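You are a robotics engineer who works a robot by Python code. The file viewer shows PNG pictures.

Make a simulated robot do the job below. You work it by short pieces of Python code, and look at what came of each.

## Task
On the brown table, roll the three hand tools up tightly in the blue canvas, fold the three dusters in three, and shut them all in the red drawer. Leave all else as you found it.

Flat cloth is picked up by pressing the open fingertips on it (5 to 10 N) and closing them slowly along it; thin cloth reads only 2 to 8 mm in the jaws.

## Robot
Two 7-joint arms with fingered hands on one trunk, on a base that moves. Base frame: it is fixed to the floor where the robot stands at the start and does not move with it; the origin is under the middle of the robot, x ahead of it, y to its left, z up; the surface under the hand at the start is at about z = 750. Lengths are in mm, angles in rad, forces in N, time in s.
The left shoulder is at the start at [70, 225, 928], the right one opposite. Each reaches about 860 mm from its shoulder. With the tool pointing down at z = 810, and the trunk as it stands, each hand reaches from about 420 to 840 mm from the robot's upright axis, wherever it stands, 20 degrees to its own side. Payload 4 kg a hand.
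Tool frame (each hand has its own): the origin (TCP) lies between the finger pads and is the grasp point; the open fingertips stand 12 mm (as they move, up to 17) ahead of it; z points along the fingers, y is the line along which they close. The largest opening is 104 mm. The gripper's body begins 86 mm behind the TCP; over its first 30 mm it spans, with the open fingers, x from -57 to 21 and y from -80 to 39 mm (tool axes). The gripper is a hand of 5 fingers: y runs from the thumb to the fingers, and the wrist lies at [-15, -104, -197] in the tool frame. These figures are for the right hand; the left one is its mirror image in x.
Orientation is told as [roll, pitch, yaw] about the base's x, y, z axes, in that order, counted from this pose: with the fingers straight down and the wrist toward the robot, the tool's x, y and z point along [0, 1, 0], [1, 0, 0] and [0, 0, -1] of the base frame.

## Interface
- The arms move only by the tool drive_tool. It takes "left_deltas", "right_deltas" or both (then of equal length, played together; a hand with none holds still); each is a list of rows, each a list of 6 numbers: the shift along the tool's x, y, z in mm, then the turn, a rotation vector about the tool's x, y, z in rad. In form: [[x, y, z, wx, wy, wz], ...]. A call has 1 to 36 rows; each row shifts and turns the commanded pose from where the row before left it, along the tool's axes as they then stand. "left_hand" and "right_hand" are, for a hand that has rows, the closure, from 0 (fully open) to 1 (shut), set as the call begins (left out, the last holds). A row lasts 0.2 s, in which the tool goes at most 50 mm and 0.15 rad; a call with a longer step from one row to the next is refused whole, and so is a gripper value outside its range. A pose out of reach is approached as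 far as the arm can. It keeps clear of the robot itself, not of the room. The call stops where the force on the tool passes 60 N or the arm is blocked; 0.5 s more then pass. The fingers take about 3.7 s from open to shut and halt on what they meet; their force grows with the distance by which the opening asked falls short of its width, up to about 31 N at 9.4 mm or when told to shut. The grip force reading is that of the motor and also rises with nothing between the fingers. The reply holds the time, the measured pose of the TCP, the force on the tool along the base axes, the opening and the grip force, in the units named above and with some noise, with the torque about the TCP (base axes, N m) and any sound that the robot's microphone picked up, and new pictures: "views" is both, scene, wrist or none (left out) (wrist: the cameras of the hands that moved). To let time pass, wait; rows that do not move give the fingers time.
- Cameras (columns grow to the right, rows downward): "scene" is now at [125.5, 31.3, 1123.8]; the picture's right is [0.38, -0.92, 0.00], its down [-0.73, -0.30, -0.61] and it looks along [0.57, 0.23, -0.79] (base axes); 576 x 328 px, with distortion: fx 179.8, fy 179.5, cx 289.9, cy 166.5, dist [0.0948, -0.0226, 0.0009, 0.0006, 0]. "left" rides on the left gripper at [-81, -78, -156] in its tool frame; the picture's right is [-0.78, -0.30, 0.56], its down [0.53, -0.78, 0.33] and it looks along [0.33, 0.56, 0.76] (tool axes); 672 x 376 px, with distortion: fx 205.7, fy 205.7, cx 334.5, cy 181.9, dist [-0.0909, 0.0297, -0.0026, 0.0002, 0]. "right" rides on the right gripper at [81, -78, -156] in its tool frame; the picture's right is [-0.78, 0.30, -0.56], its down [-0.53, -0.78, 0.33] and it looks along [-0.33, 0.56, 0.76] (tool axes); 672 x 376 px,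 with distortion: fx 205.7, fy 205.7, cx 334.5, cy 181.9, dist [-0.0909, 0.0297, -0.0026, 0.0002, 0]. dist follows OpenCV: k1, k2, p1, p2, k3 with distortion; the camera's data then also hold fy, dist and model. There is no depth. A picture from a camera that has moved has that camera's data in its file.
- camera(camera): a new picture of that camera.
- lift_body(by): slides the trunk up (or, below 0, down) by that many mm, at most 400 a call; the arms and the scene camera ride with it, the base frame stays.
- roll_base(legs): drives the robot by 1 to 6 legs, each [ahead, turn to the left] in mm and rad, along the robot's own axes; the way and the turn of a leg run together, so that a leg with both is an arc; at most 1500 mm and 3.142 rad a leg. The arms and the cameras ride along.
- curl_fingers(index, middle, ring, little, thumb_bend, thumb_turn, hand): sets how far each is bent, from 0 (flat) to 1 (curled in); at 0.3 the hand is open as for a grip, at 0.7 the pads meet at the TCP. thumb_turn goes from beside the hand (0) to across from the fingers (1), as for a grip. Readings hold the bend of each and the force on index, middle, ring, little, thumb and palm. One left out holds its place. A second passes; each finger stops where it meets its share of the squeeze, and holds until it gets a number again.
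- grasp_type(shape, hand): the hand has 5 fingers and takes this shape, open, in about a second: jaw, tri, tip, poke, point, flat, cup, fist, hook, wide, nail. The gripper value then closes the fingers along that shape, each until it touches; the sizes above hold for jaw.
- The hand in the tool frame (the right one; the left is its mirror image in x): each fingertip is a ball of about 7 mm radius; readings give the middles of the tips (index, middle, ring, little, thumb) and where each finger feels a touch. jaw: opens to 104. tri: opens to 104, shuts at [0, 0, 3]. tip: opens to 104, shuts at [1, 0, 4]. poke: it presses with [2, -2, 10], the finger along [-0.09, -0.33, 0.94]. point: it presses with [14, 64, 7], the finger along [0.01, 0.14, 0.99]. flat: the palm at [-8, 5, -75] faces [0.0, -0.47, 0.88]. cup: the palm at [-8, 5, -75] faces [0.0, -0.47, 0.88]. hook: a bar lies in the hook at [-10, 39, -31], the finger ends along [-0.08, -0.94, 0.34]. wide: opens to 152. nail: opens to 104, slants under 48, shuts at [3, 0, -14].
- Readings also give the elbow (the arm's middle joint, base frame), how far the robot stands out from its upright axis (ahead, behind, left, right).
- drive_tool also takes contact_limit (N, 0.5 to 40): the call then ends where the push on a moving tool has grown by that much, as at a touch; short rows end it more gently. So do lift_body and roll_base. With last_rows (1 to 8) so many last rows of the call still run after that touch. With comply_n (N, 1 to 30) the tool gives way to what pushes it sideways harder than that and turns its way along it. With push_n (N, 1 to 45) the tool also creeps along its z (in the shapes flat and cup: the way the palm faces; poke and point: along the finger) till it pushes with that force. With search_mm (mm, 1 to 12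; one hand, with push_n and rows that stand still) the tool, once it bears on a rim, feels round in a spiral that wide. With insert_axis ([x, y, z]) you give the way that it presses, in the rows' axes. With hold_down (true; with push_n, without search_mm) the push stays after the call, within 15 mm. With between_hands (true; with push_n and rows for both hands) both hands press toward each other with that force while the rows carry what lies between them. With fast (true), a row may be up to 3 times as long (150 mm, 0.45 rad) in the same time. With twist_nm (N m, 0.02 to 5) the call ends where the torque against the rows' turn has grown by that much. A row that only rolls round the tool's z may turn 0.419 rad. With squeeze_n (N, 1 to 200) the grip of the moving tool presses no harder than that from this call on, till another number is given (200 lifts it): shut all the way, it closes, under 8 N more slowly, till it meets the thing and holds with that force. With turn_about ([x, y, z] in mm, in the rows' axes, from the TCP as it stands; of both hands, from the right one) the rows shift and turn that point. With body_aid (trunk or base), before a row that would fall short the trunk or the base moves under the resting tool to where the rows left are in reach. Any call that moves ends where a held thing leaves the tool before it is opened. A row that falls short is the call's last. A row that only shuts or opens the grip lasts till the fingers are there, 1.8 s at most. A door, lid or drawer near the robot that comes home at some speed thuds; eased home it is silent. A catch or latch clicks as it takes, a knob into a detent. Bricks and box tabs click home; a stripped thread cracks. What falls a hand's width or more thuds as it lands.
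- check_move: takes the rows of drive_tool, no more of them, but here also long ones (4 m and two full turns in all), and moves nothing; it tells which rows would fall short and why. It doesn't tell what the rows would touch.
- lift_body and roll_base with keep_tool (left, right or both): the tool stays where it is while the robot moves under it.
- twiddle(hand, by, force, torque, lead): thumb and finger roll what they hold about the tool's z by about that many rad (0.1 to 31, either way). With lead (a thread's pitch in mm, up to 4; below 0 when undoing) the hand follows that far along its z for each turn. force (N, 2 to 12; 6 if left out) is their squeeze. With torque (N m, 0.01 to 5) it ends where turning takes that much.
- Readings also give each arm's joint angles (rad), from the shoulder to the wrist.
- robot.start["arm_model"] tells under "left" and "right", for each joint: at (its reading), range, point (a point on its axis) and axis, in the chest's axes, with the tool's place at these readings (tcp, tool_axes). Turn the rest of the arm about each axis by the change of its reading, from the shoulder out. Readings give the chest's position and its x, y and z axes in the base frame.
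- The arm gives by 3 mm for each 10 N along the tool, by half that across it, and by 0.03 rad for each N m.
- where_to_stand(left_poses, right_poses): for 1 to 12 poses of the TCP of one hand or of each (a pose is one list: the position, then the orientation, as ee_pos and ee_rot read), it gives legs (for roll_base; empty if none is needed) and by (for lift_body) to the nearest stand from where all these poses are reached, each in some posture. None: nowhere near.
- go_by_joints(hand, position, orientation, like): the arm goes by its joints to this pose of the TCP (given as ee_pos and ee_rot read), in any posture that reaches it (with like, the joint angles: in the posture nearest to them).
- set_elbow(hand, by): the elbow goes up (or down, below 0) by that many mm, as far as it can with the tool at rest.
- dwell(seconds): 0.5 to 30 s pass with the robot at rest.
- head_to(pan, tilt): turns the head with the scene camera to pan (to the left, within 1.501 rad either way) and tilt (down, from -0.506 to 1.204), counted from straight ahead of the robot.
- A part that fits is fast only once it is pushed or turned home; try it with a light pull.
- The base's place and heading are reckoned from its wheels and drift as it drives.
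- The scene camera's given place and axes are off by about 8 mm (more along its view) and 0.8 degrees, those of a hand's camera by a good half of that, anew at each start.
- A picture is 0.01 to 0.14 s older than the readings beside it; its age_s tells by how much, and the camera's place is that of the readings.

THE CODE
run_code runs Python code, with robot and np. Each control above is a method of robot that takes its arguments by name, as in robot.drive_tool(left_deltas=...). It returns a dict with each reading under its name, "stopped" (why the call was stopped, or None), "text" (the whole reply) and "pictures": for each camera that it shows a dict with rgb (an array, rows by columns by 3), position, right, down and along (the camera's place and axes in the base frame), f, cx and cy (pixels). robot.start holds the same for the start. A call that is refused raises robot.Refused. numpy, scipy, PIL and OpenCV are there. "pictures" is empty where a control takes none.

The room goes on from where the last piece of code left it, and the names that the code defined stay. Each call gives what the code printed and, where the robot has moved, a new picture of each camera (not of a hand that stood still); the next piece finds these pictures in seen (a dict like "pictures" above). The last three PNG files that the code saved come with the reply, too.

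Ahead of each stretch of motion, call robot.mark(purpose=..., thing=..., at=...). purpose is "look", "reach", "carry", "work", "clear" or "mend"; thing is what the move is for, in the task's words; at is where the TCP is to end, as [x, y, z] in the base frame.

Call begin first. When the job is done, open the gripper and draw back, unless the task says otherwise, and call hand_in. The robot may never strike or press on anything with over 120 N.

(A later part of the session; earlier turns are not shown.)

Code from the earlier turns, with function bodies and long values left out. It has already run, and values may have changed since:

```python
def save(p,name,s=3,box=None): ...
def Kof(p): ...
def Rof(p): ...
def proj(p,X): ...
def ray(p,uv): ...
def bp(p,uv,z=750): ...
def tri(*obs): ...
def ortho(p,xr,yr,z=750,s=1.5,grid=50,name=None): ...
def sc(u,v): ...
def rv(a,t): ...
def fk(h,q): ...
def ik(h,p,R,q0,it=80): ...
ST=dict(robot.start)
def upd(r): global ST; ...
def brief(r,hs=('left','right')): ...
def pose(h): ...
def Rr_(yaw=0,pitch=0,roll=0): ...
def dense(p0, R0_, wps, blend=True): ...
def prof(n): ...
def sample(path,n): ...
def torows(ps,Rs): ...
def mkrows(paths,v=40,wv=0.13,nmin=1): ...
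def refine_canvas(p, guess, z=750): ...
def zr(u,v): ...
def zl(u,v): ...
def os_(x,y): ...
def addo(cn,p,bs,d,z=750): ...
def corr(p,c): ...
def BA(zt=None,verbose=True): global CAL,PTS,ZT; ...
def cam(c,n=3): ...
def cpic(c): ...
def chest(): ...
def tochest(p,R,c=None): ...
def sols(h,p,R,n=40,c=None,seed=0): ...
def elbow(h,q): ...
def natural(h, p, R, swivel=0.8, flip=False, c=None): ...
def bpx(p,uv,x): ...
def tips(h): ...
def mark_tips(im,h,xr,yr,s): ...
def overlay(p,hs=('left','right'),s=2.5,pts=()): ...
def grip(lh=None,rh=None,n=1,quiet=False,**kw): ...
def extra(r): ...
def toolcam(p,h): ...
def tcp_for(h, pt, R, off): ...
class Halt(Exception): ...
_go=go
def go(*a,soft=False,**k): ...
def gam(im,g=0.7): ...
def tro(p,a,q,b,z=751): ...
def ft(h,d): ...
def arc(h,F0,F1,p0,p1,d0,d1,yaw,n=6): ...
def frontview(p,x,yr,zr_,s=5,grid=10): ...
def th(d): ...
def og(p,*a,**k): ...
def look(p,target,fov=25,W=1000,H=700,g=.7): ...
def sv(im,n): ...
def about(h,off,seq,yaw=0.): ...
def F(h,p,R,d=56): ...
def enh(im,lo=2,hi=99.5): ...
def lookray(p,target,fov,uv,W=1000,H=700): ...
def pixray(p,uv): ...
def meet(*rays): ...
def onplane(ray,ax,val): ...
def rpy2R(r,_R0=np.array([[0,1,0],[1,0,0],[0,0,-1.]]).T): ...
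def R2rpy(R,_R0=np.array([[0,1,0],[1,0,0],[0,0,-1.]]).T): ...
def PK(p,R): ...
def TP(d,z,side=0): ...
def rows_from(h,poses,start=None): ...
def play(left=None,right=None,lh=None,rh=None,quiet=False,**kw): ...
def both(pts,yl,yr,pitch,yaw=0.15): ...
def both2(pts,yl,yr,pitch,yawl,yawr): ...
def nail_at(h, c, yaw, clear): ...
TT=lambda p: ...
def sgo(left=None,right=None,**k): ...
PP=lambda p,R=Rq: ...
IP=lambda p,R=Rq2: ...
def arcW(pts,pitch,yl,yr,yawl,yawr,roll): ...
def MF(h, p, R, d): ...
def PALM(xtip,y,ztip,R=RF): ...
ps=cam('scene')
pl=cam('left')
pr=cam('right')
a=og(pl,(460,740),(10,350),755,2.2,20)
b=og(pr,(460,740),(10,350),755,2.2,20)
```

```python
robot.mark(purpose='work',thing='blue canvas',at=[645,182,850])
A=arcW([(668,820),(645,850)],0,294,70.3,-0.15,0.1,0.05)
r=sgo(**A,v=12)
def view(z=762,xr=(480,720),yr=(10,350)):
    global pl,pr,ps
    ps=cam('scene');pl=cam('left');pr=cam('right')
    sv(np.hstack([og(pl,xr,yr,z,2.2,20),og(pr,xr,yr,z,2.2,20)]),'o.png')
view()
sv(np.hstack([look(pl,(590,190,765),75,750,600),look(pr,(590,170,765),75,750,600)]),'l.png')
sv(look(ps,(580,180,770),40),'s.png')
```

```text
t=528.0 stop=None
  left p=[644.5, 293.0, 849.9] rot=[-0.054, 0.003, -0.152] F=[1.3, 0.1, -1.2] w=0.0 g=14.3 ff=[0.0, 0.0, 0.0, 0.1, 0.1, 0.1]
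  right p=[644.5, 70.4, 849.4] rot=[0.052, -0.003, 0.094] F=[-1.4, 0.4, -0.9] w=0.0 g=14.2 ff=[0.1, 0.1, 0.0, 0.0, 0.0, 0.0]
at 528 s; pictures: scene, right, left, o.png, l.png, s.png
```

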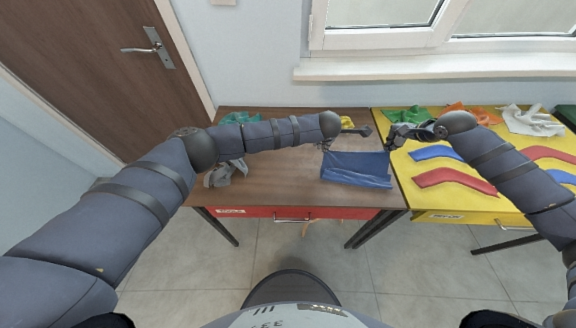

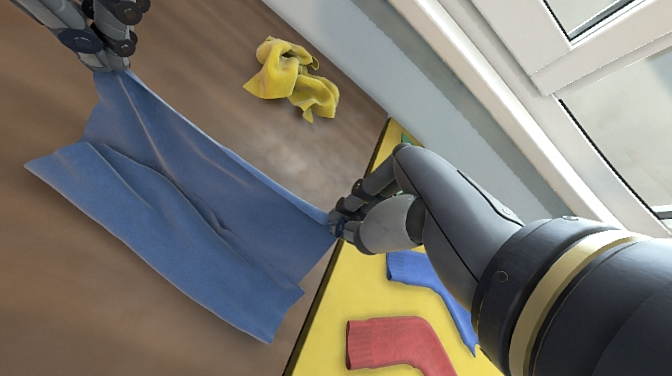

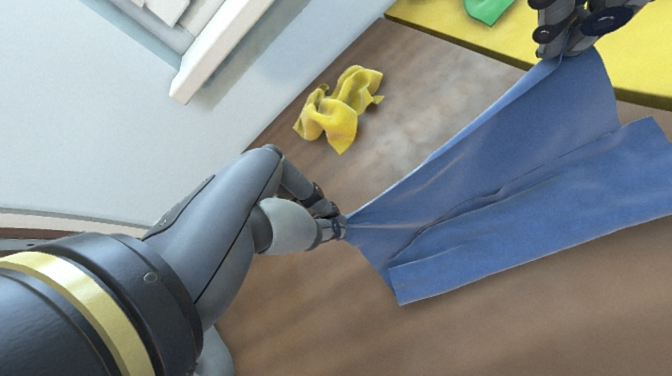

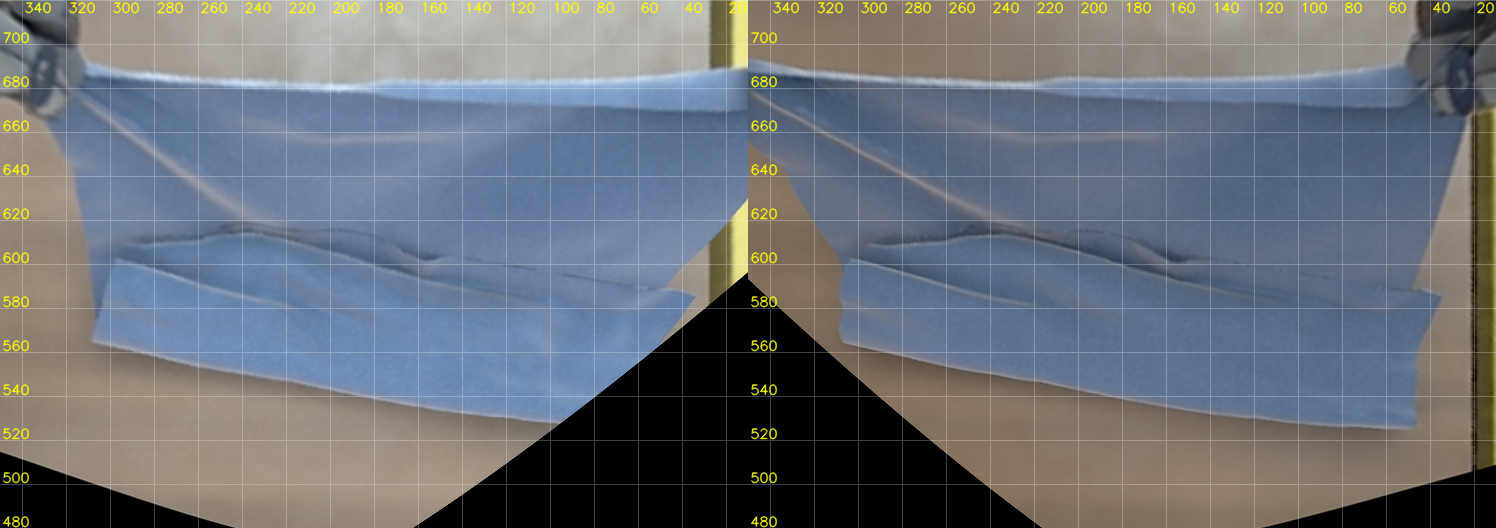

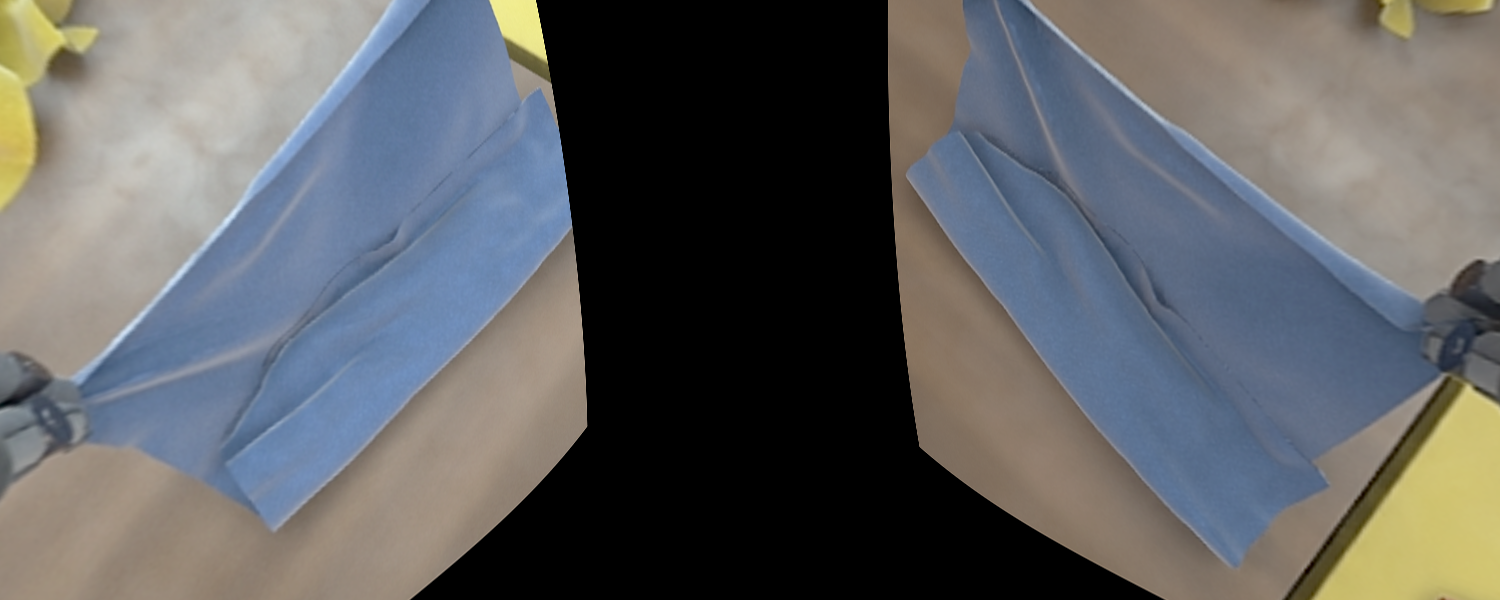

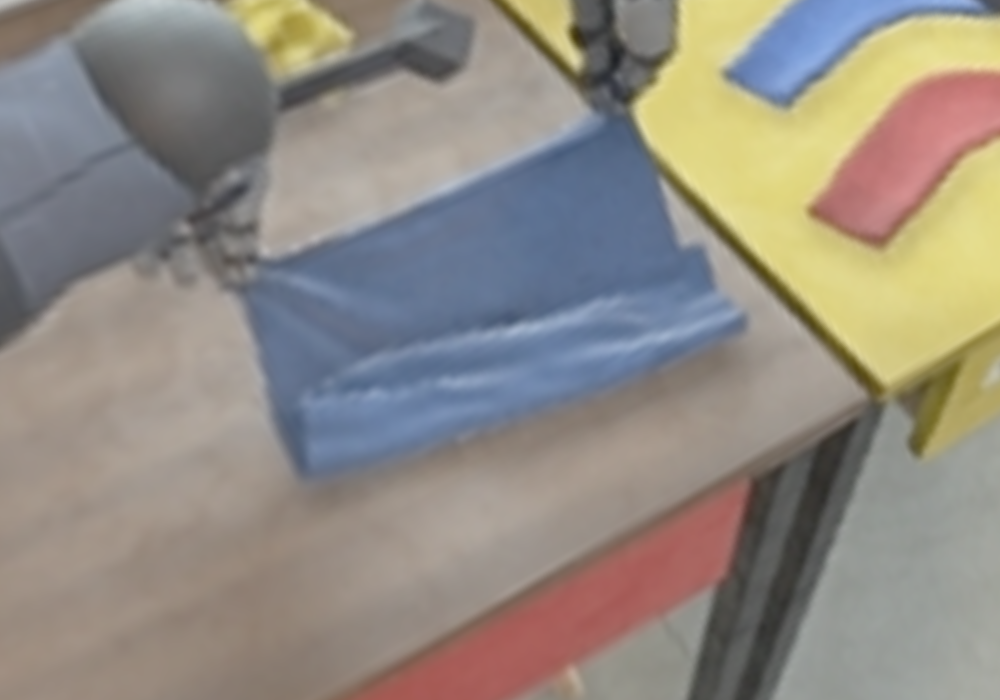

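```python
robot.mark(purpose='work',thing='blue canvas',at=[630,182,880])
A=arcW([(630,880)],0,294,70.3,-0.15,0.1,0.05)
r=sgo(**A,v=8)
view(765)
sv(np.hstack([look(pl,(580,190,765),70,750,600),look(pr,(580,170,765),70,750,600)]),'l.png')
sv(look(ps,(580,180,770),40),'s.png')
```

```text
t=529.7 stop=None
  left p=[630.7, 294.4, 879.9] rot=[-0.054, 0.003, -0.152] F=[0.7, 0.3, -0.8] w=0.0 g=13.4 ff=[0.0, 0.1, 0.1, 0.1, 0.0, 0.0]
  right p=[630.8, 70.2, 880.4] rot=[0.045, -0.002, 0.101] F=[-1.7, -1.4, 1.4] w=0.0 g=13.4 ff=[0.1, 0.1, 0.0, 0.0, 0.0, 0.0]
at 530 s; pictures: scene, right, left, o.png, l.png, s.png
```

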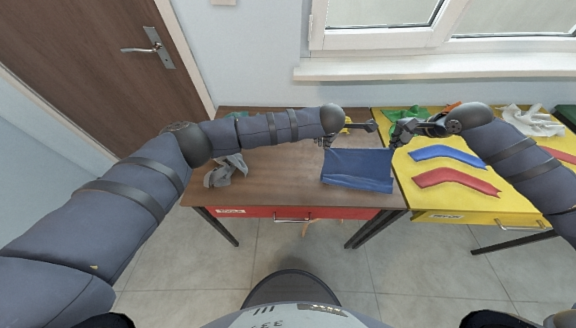

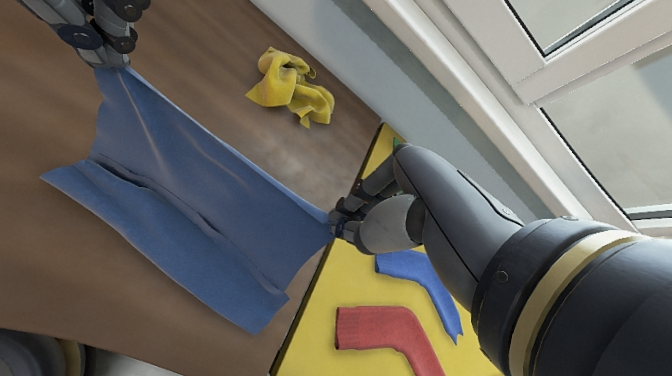

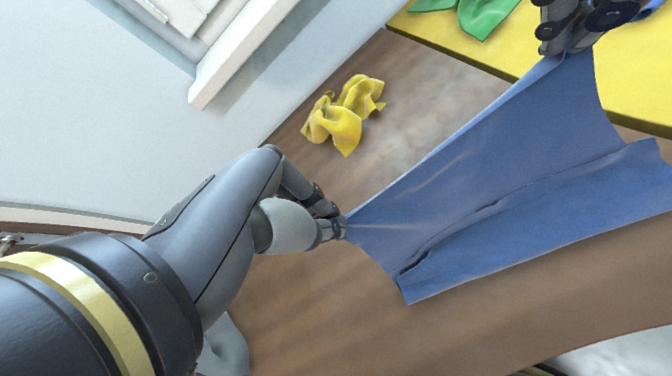

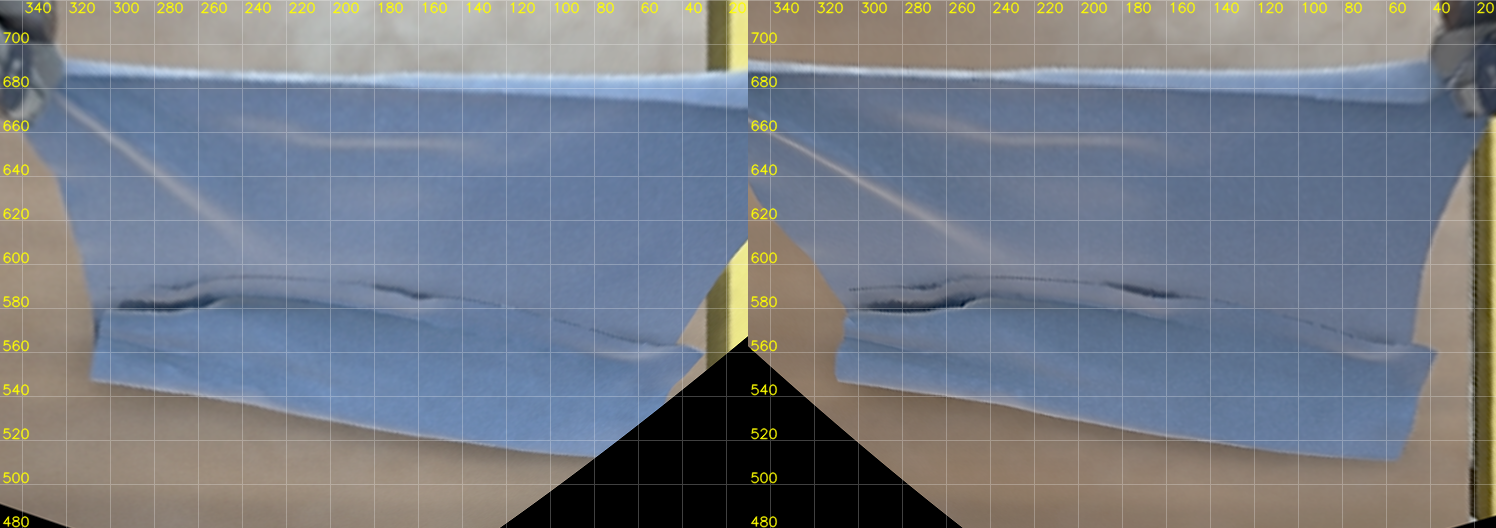

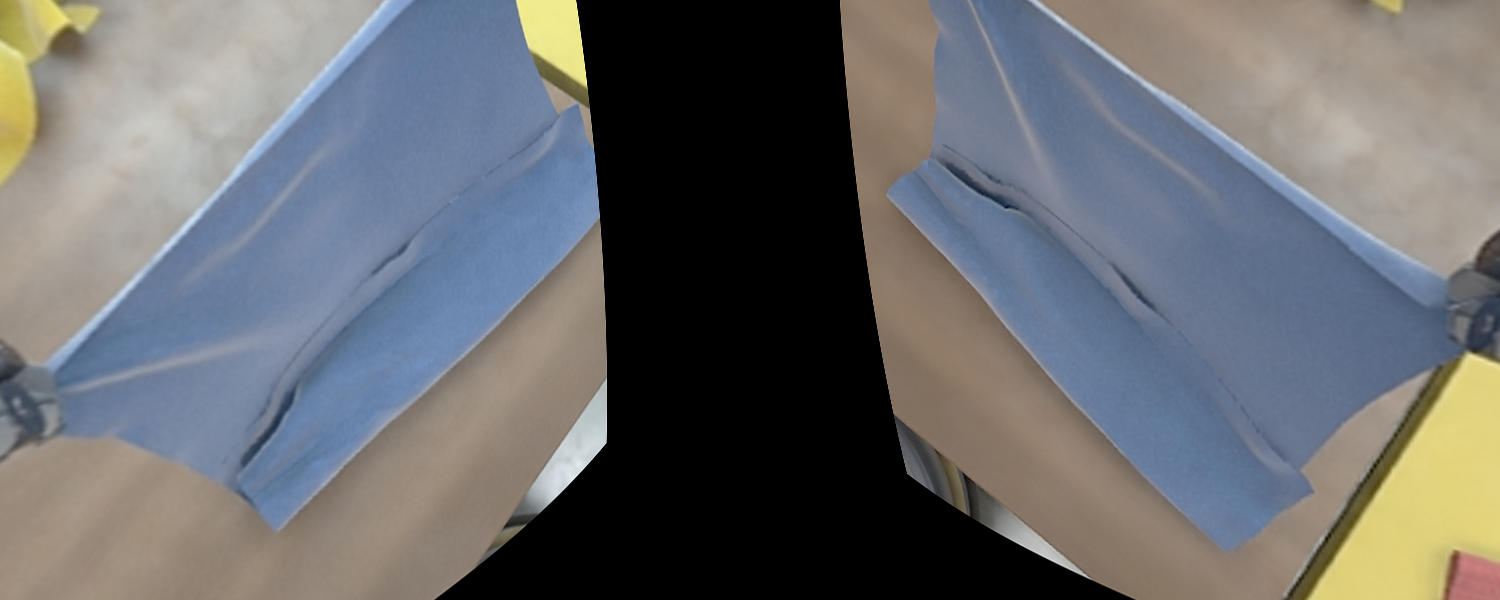

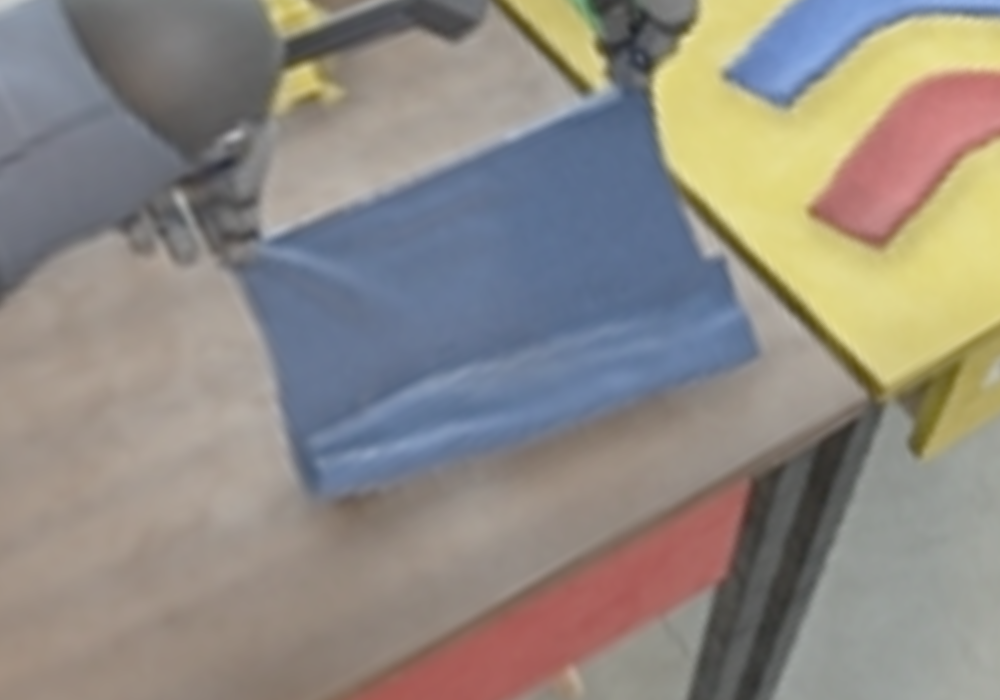

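```python
robot.mark(purpose='work',thing='blue canvas',at=[630,182,900])
A=arcW([(630,900)],0,294,70.3,-0.15,0.1,0.05)
r=sgo(**A,v=8)
view(765)
sv(np.hstack([look(pl,(570,190,765),65,750,600),look(pr,(570,170,765),65,750,600)]),'l.png')
sv(look(ps,(570,180,770),35),'s.png')
```

```text
t=531.1 stop=None
  left p=[630.1, 293.4, 899.7] rot=[-0.044, -0.003, -0.152] F=[0.1, 0.3, -1.0] w=0.0 g=14.3 ff=[0.0, 0.0, 0.1, 0.0, 0.1, 0.1]
  right p=[630.1, 70.7, 899.7] rot=[0.054, 0.003, 0.103] F=[-0.3, 0.1, 0.0] w=0.0 g=14.2 ff=[0.1, 0.0, 0.0, 0.0, 0.1, 0.0]
at 531 s; pictures: scene, right, left, o.png, l.png, s.png
```

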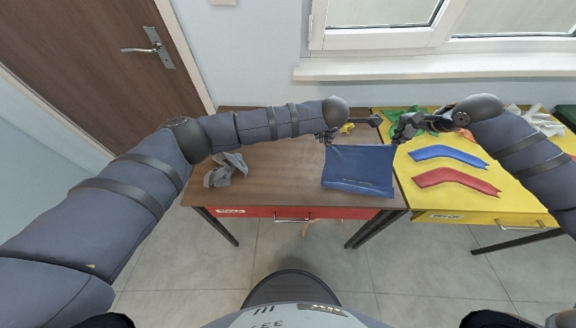

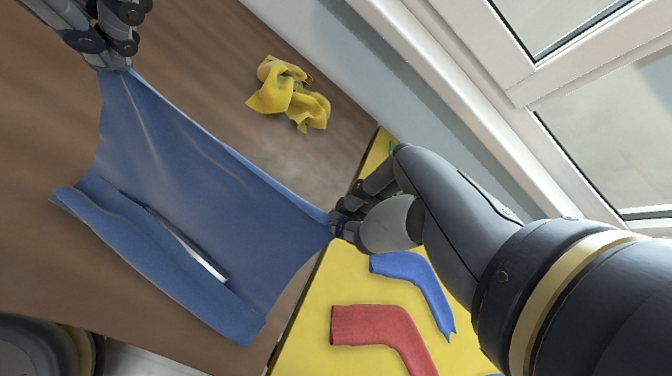

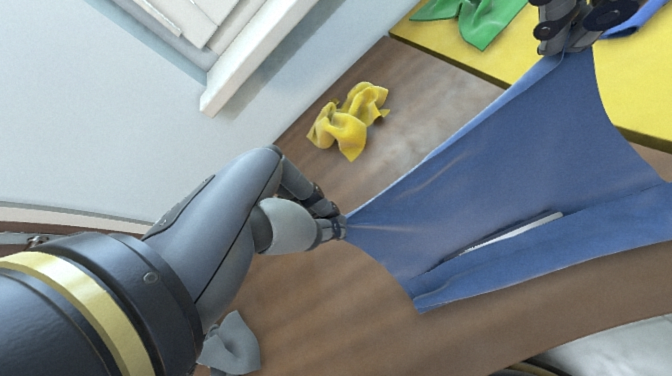

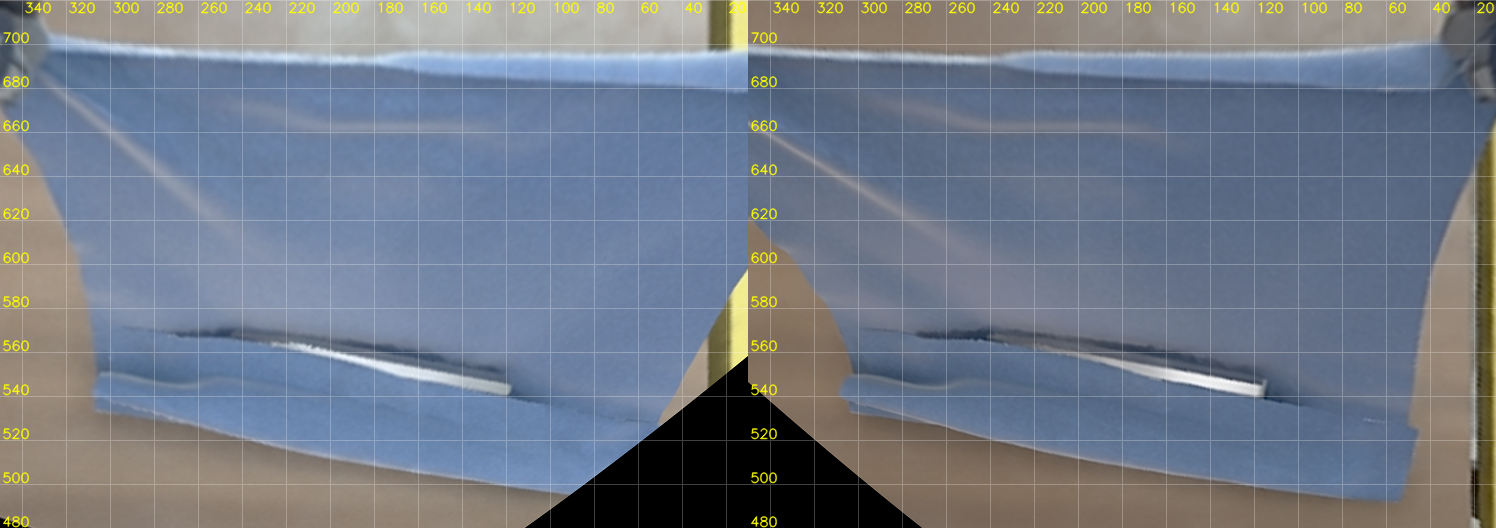

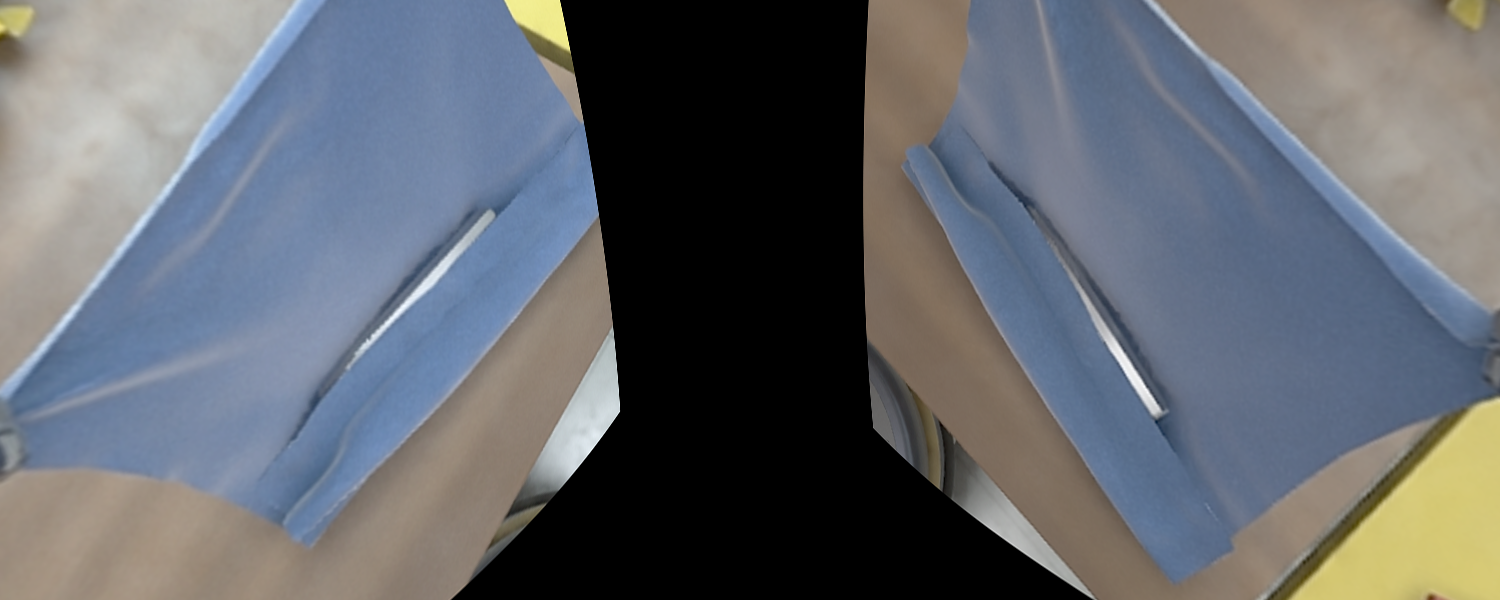

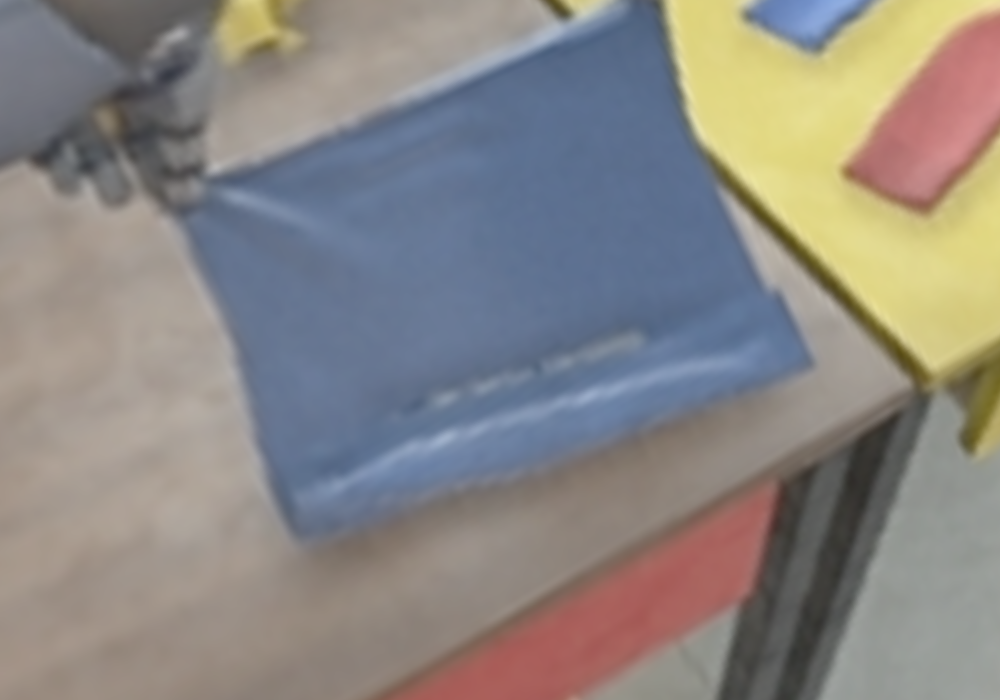

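```python
robot.mark(purpose='work',thing='blue canvas',at=[720,182,835])
RL=Rr_(-0.15,0,-0.05);RR=Rr_(0.1,0,0.05)
r=sgo(left=[((675,295,870),RL),((706,297,833),RL),((716,299,832),RL)],right=[((665,70,870),RR),((694,70,835),RR),((730,72,832),RR)],v=16)
view(762,(500,740))
sv(np.hstack([look(pl,(590,190,765),65,750,600),look(pr,(590,170,765),65,750,600)]),'l.png')
sv(look(ps,(590,180,770),38),'s.png')
```

```text
t=533.8 stop=None
  left p=[716.3, 299.8, 832.1] rot=[-0.051, -0.002, -0.152] F=[1.1, 0.9, -0.6] w=0.0 g=3.5 ff=[0.0, 0.0, 0.1, 0.0, 0.0, 0.1]
  right p=[729.4, 72.2, 832.3] rot=[0.049, 0.0, 0.098] F=[-2.9, -1.1, 0.7] w=0.0 g=14.1 ff=[0.1, 0.0, 0.0, 0.0, 0.0, 0.0]
at 534 s; pictures: scene, right, left, o.png, l.png, s.png
```

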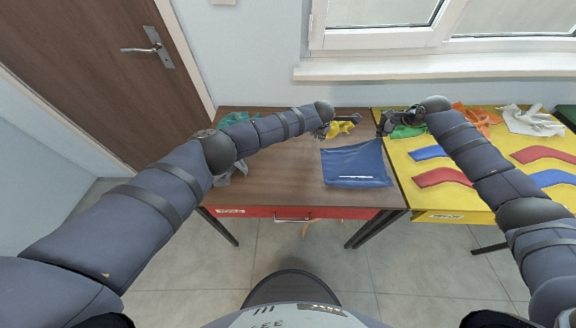

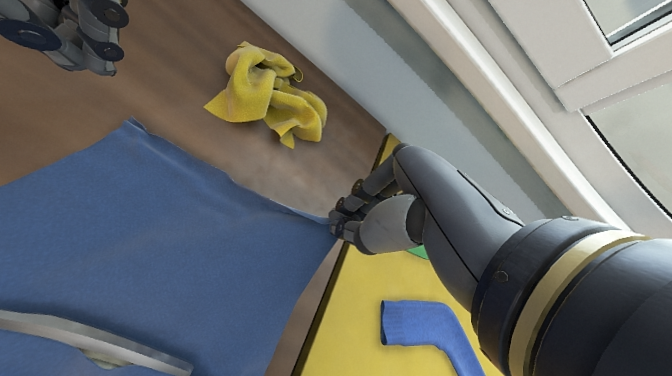

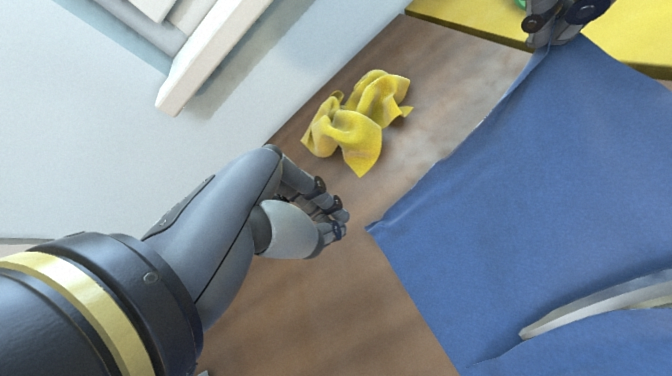

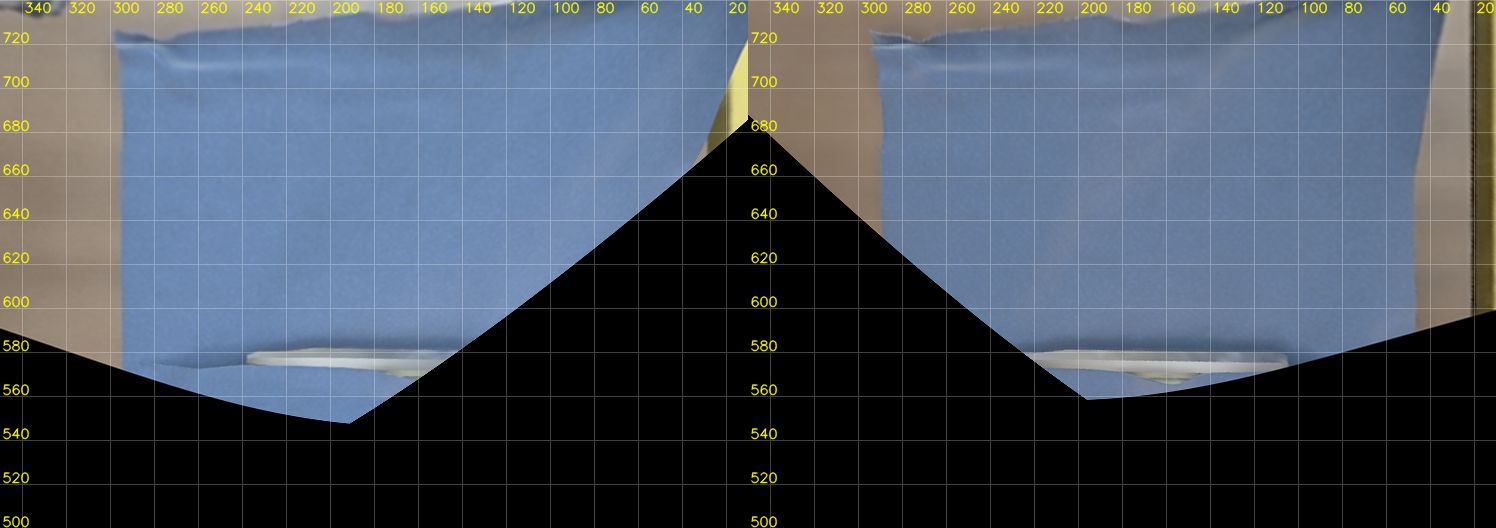

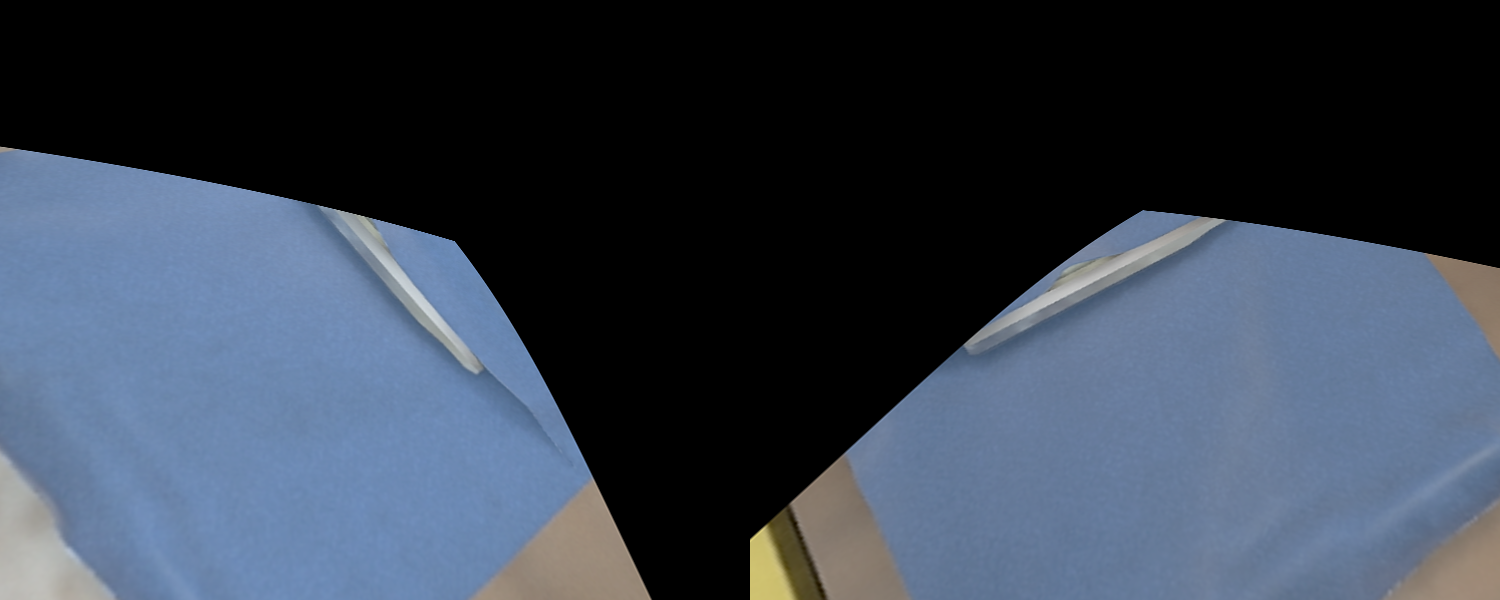

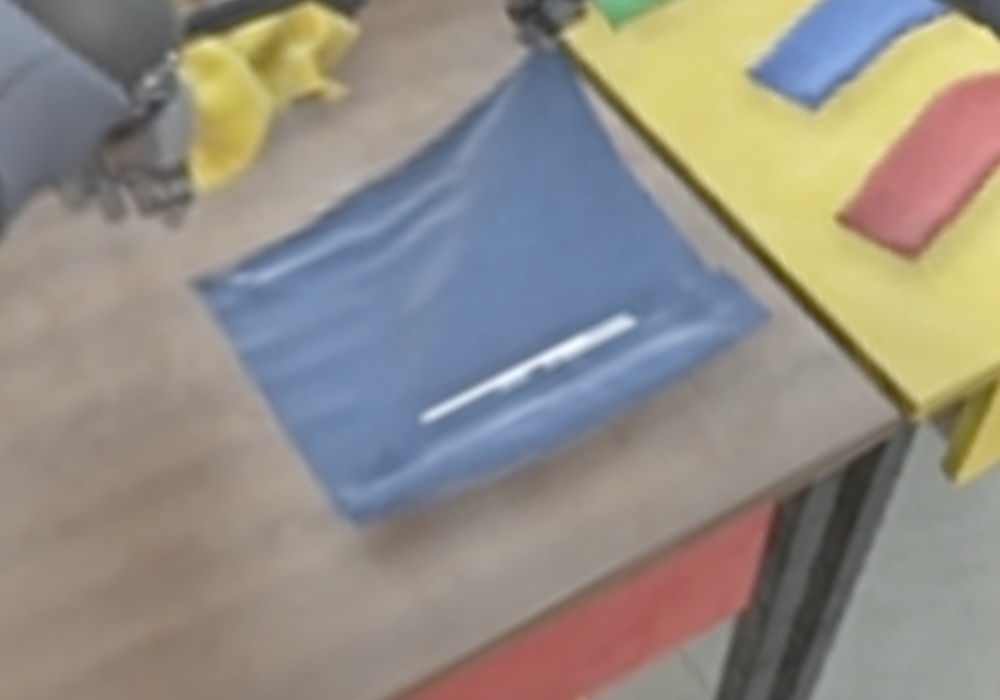

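```python
a=look(pl,(720,275,753),22,750,520);b=look(pr,(720,275,753),22,750,520)
sv(np.hstack([a,b]),'l.png')
sv(og(ps,(480,780),(0,340),760,3,20),'o.png')
```

```text
at 534 s; pictures: l.png, o.png
```

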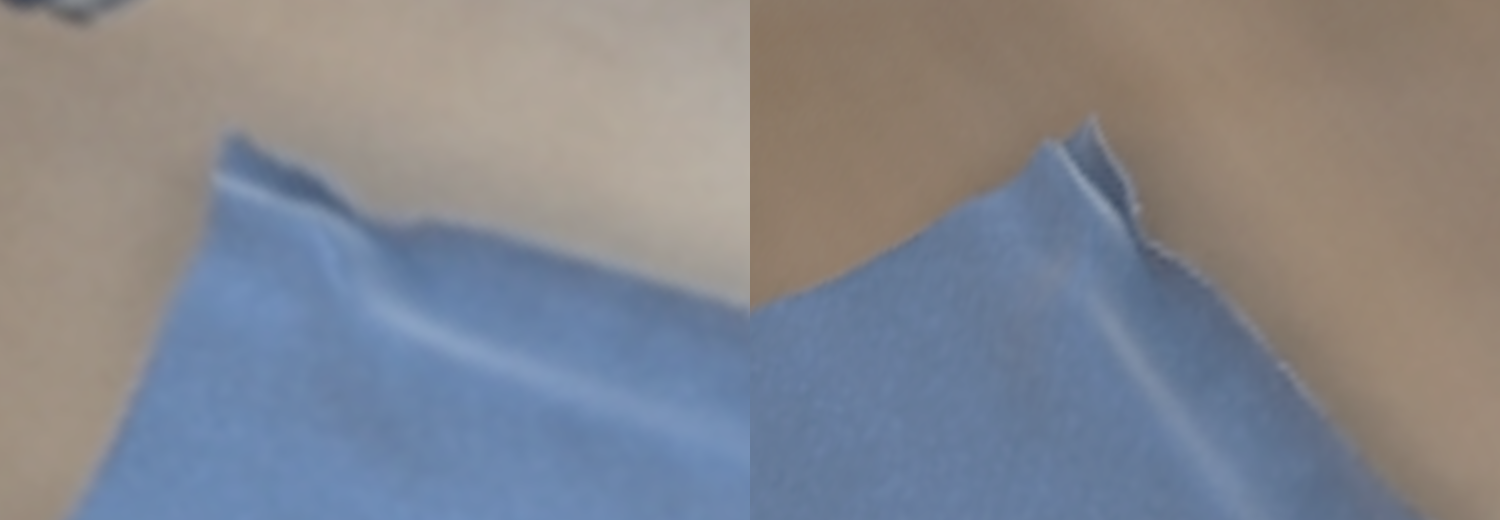

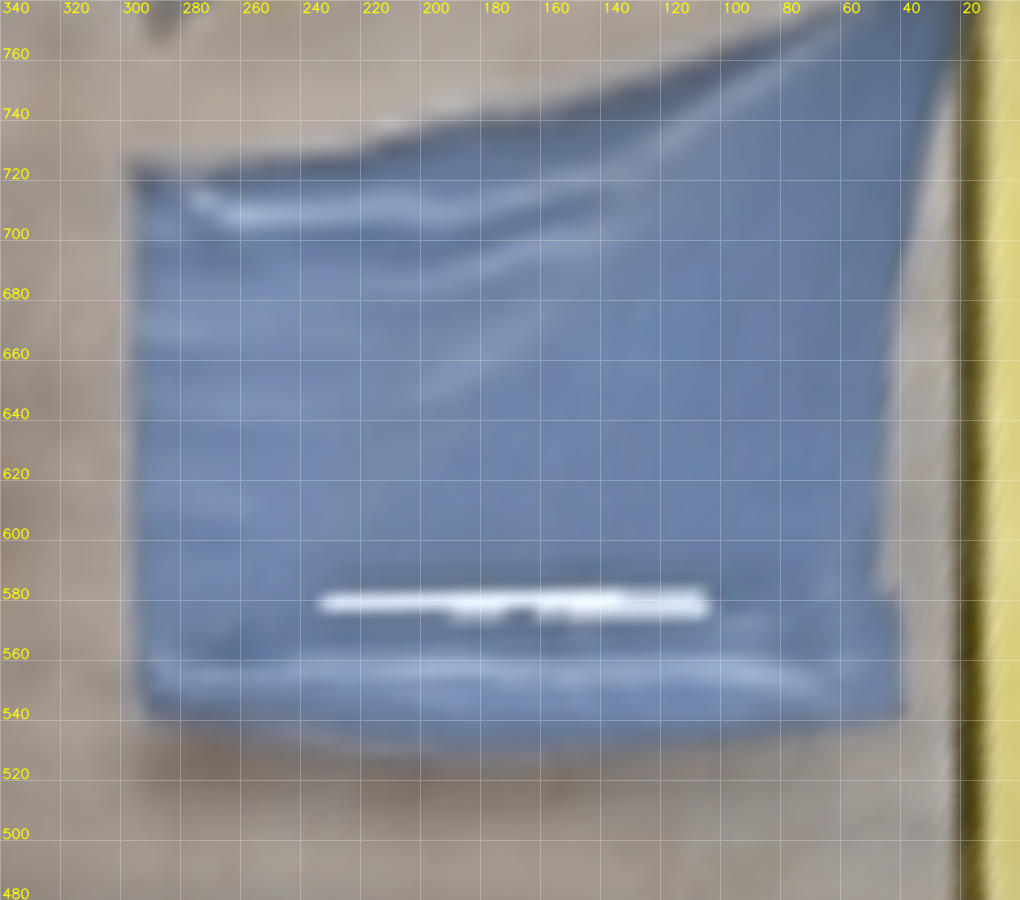

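```python
def chk(left=None,right=None,**k):
    import io,contextlib
    with contextlib.redirect_stdout(io.StringIO()):
        c=_go(left=left,right=right,check=True,**k)
    return c['text'].split('\n')[0][:260]
for yaw in (0,-0.1,-0.2,-0.3):
  for pit in (-0.2,0.2):
    R=Rr_(yaw,pit,0)
    wp=[F('left',(600,260,850),R,110),F('left',(515,180,790),R,110),F('left',(518,180,759),R,110),F('left',(550,180,776),R,110)]
    print(yaw,pit,chk(left=wp))
```

```text
0 -0.2 left hand would fall short: row 10, 11, 12 (row 10: the arm would meet the robot's body; short by 32.0 mm and 0.0 rad; no clear posture reaches the last pose from here; it does with the tool turned by [-0.262, 0.0, -0.052] rad about the base axes; with body_ai
0 0.2 left hand would fall short: row 10, 11, 12 (row 10: the arm would meet the robot's body; short by 14.0 mm and 0.0 rad; no clear posture reaches the last pose from here; it does with the tool turned by [-0.175, -0.192, 0.035] rad about the base axes; with body_
-0.1 -0.2 left hand would fall short: row 10, 11, 12 (row 10: the arm would meet the robot's body; short by 11.0 mm and 0.0 rad; the last pose is in reach with the trunk moved by -100.0 mm; with body_aid the robot looks for a place from which the rows are in reach)
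-0.1 0.2 left hand would fall short: row 11, 12 (row 11: the arm would meet the robot's body; short by 16.0 mm and 0.0 rad; the last pose is in reach with the trunk moved by -100.0 mm; with body_aid the robot looks for a place from which the rows are in reach)
-0.2 -0.2 left hand would fall short: row 12 (row 12: the arm would meet the robot's body; short by 9.0 mm and 0.0 rad; another posture of the arm reaches the last pose; with body_aid the robot looks for a place from which the rows are in reach)
-0.2 0.2 every row is in reach
-0.3 -0.2 every row is in reach
-0.3 0.2 every row is in reach
at 534 s; pictures: scene
```

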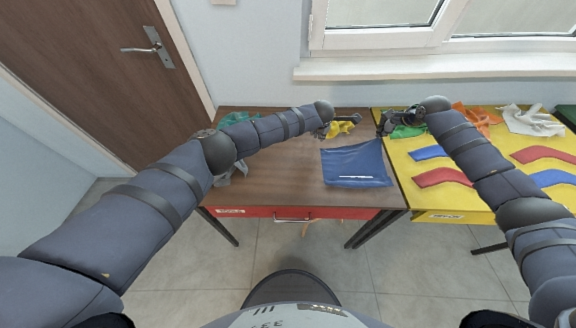

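```python
robot.mark(purpose='reach',thing='three hand tools in the blue canvas',at=[462,187,790])
r=upd(robot.curl_fingers(index=0.3,middle=0.326,ring=0.358,little=0.45,thumb_bend=0.3,thumb_turn=1.0,hand='left'))
print(r['text'][:600]); print(ST['left_fingertips'])
RP=Rr_(-0.22,0.2,0)
offm=np.array(ST['left_fingertips'][1])
print((np.array(ST['left_fingertips'])-offm)@RP.T)
P=lambda x,z,y=178:(tcp_for('left',(x,y,z),RP,offm),RP)
print(chk(left=[P(600,850,250),P(515,790),P(518,759),P(531,766),P(552,777),P(550,810)]))
```

```text
time_s: 535.5
left_ee_pos: [716.3, 299.6, 832.3]
left_ee_rot: [-0.051, -0.002, -0.152]
left_contact_force: [1.0, 0.8, -0.7]
left_mean force: [0.99, 0.81, -0.7]
left_wrist_torque: [-0.13, -0.02, -0.24]
left_gripper_width: 69.1
left_grasp_force: 0.1
left_shape: fingers
left_bend: [0.49, 0.58, 0.55, 0.54, 0.33, 0.97]
left_finger forces: [0.0, 0.0, 0.0, 0.1, 0.0, 0.0]
left_fingertips: [[-4.2, 29.5, 7.4], [10.1, 20.7, 7.2], [26.9, 24.2, 3.9], [44.2, 29.2, -9.8], [-1.2, -55.1, 3.7]]
left_joint angles: [1.239, -0.126, -1.497, 0.873, 0.726, -1.011, 1.031]
left_elbow: [431.0, 586.0, 1073.0]
right_ee_po
[[-4.2, 29.5, 7.4], [10.1, 20.7, 7.2], [26.9, 24.2, 3.9], [44.2, 29.2, -9.8], [-1.2, -55.1, 3.7]]
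[[  5.25725158 -15.82880255  -1.94430343]
 [  0.           0.           0.        ]
 [  7.65362027  15.50342543   2.53887705]
 [ 18.86738336  30.7230827   14.97244251]
 [-74.28590271   5.0326851   18.4893683 ]]
left hand would fall short: row 9, 10, 11, 12 (row 9: the arm would meet the robot's body; short by 9.0 mm and 0.0 rad; no clear posture reaches the last pose from here; it does with the tool turned by [-0.052, -0.262, 0.0] rad about the base axes; with body_a
at 535 s; pictures: scene, left
```

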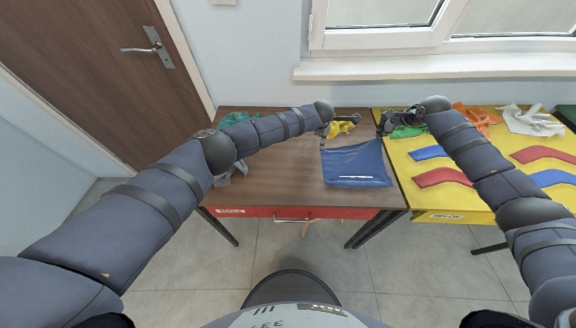

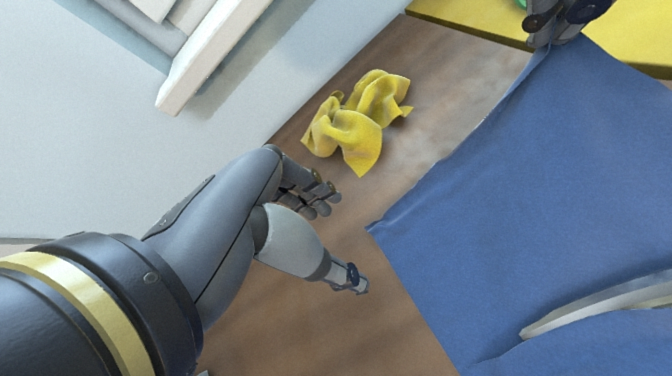

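```python
offm=np.array([11,55.6,4.5])
RP=Rr_(-0.25,0.2,0)
P=lambda x,z,y=180:(tcp_for('left',(x,y,z),RP,offm),RP)
c=chk(left=[P(610,850,250),P(512,790),P(518,759),P(531,766),P(552,777),P(550,810)]);print(c)
if 'every' in c:
    r=sgo(left=[P(610,850,250),P(512,788)],v=40)
    print(ST['left_bend'],ST['left_fingertips']);print(tips('left').round(1))
    view(760,(480,720))
    sv(look(pl,(560,180,760),60),'l.png')
```

```text
left hand would fall short: row 12 (row 12: the arm would meet the robot's body; short by 12.0 mm and 0.0 rad; another posture of the arm reaches the last pose; with body_aid the robot looks for a place from which the rows are in reach)
at 535 s; pictures: scene
```

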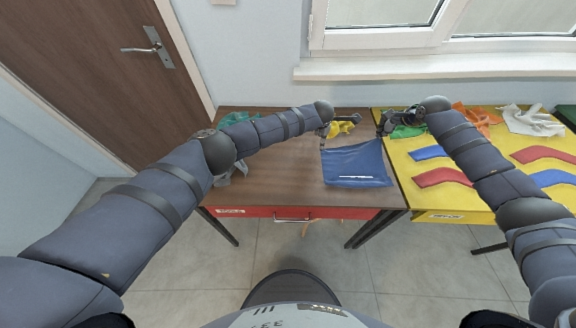

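```python
RP=Rr_(-0.26,0.15,0)
P=lambda x,z,y=182:(tcp_for('left',(x,y,z),RP,offm),RP)
c=chk(left=[P(610,850,250),P(512,790),P(518,759),P(531,766),P(552,777),P(550,810,200)]);print(c)
if 'every' in c:
    r=sgo(left=[P(610,850,250),P(512,788)],v=40)
    print(ST['left_bend'],ST['left_fingertips']);print(tips('left').round(1))
    view(760,(480,720))
    sv(look(pl,(560,180,760),60),'l.png')
```

```text
every row is in reach
t=537.9 stop=None
  left p=[456.6, 184.2, 801.3] rot=[0.002, 0.15, -0.251] F=[1.0, -0.1, -0.4] w=100.1 g=0.1 ff=[0.1, 0.0, 0.0, 0.1, 0.1, 0.0]
[0.32, 0.32, 0.35, 0.45, 0.34, 0.98] [[-5.7, 55.2, 4.9], [11.3, 57.3, 4.2], [26.9, 52.9, 0.2], [42.7, 42.1, -12.3], [0.1, -58.9, 2.0]]
[[507.3 165.3 788.2]
 [513.7 181.2 788.6]
 [513.9 197.3 793.3]
 [509.3 214.7 807.3]
 [399.9 198.8 808.1]]
at 538 s; pictures: scene, left, o.png, l.png
```

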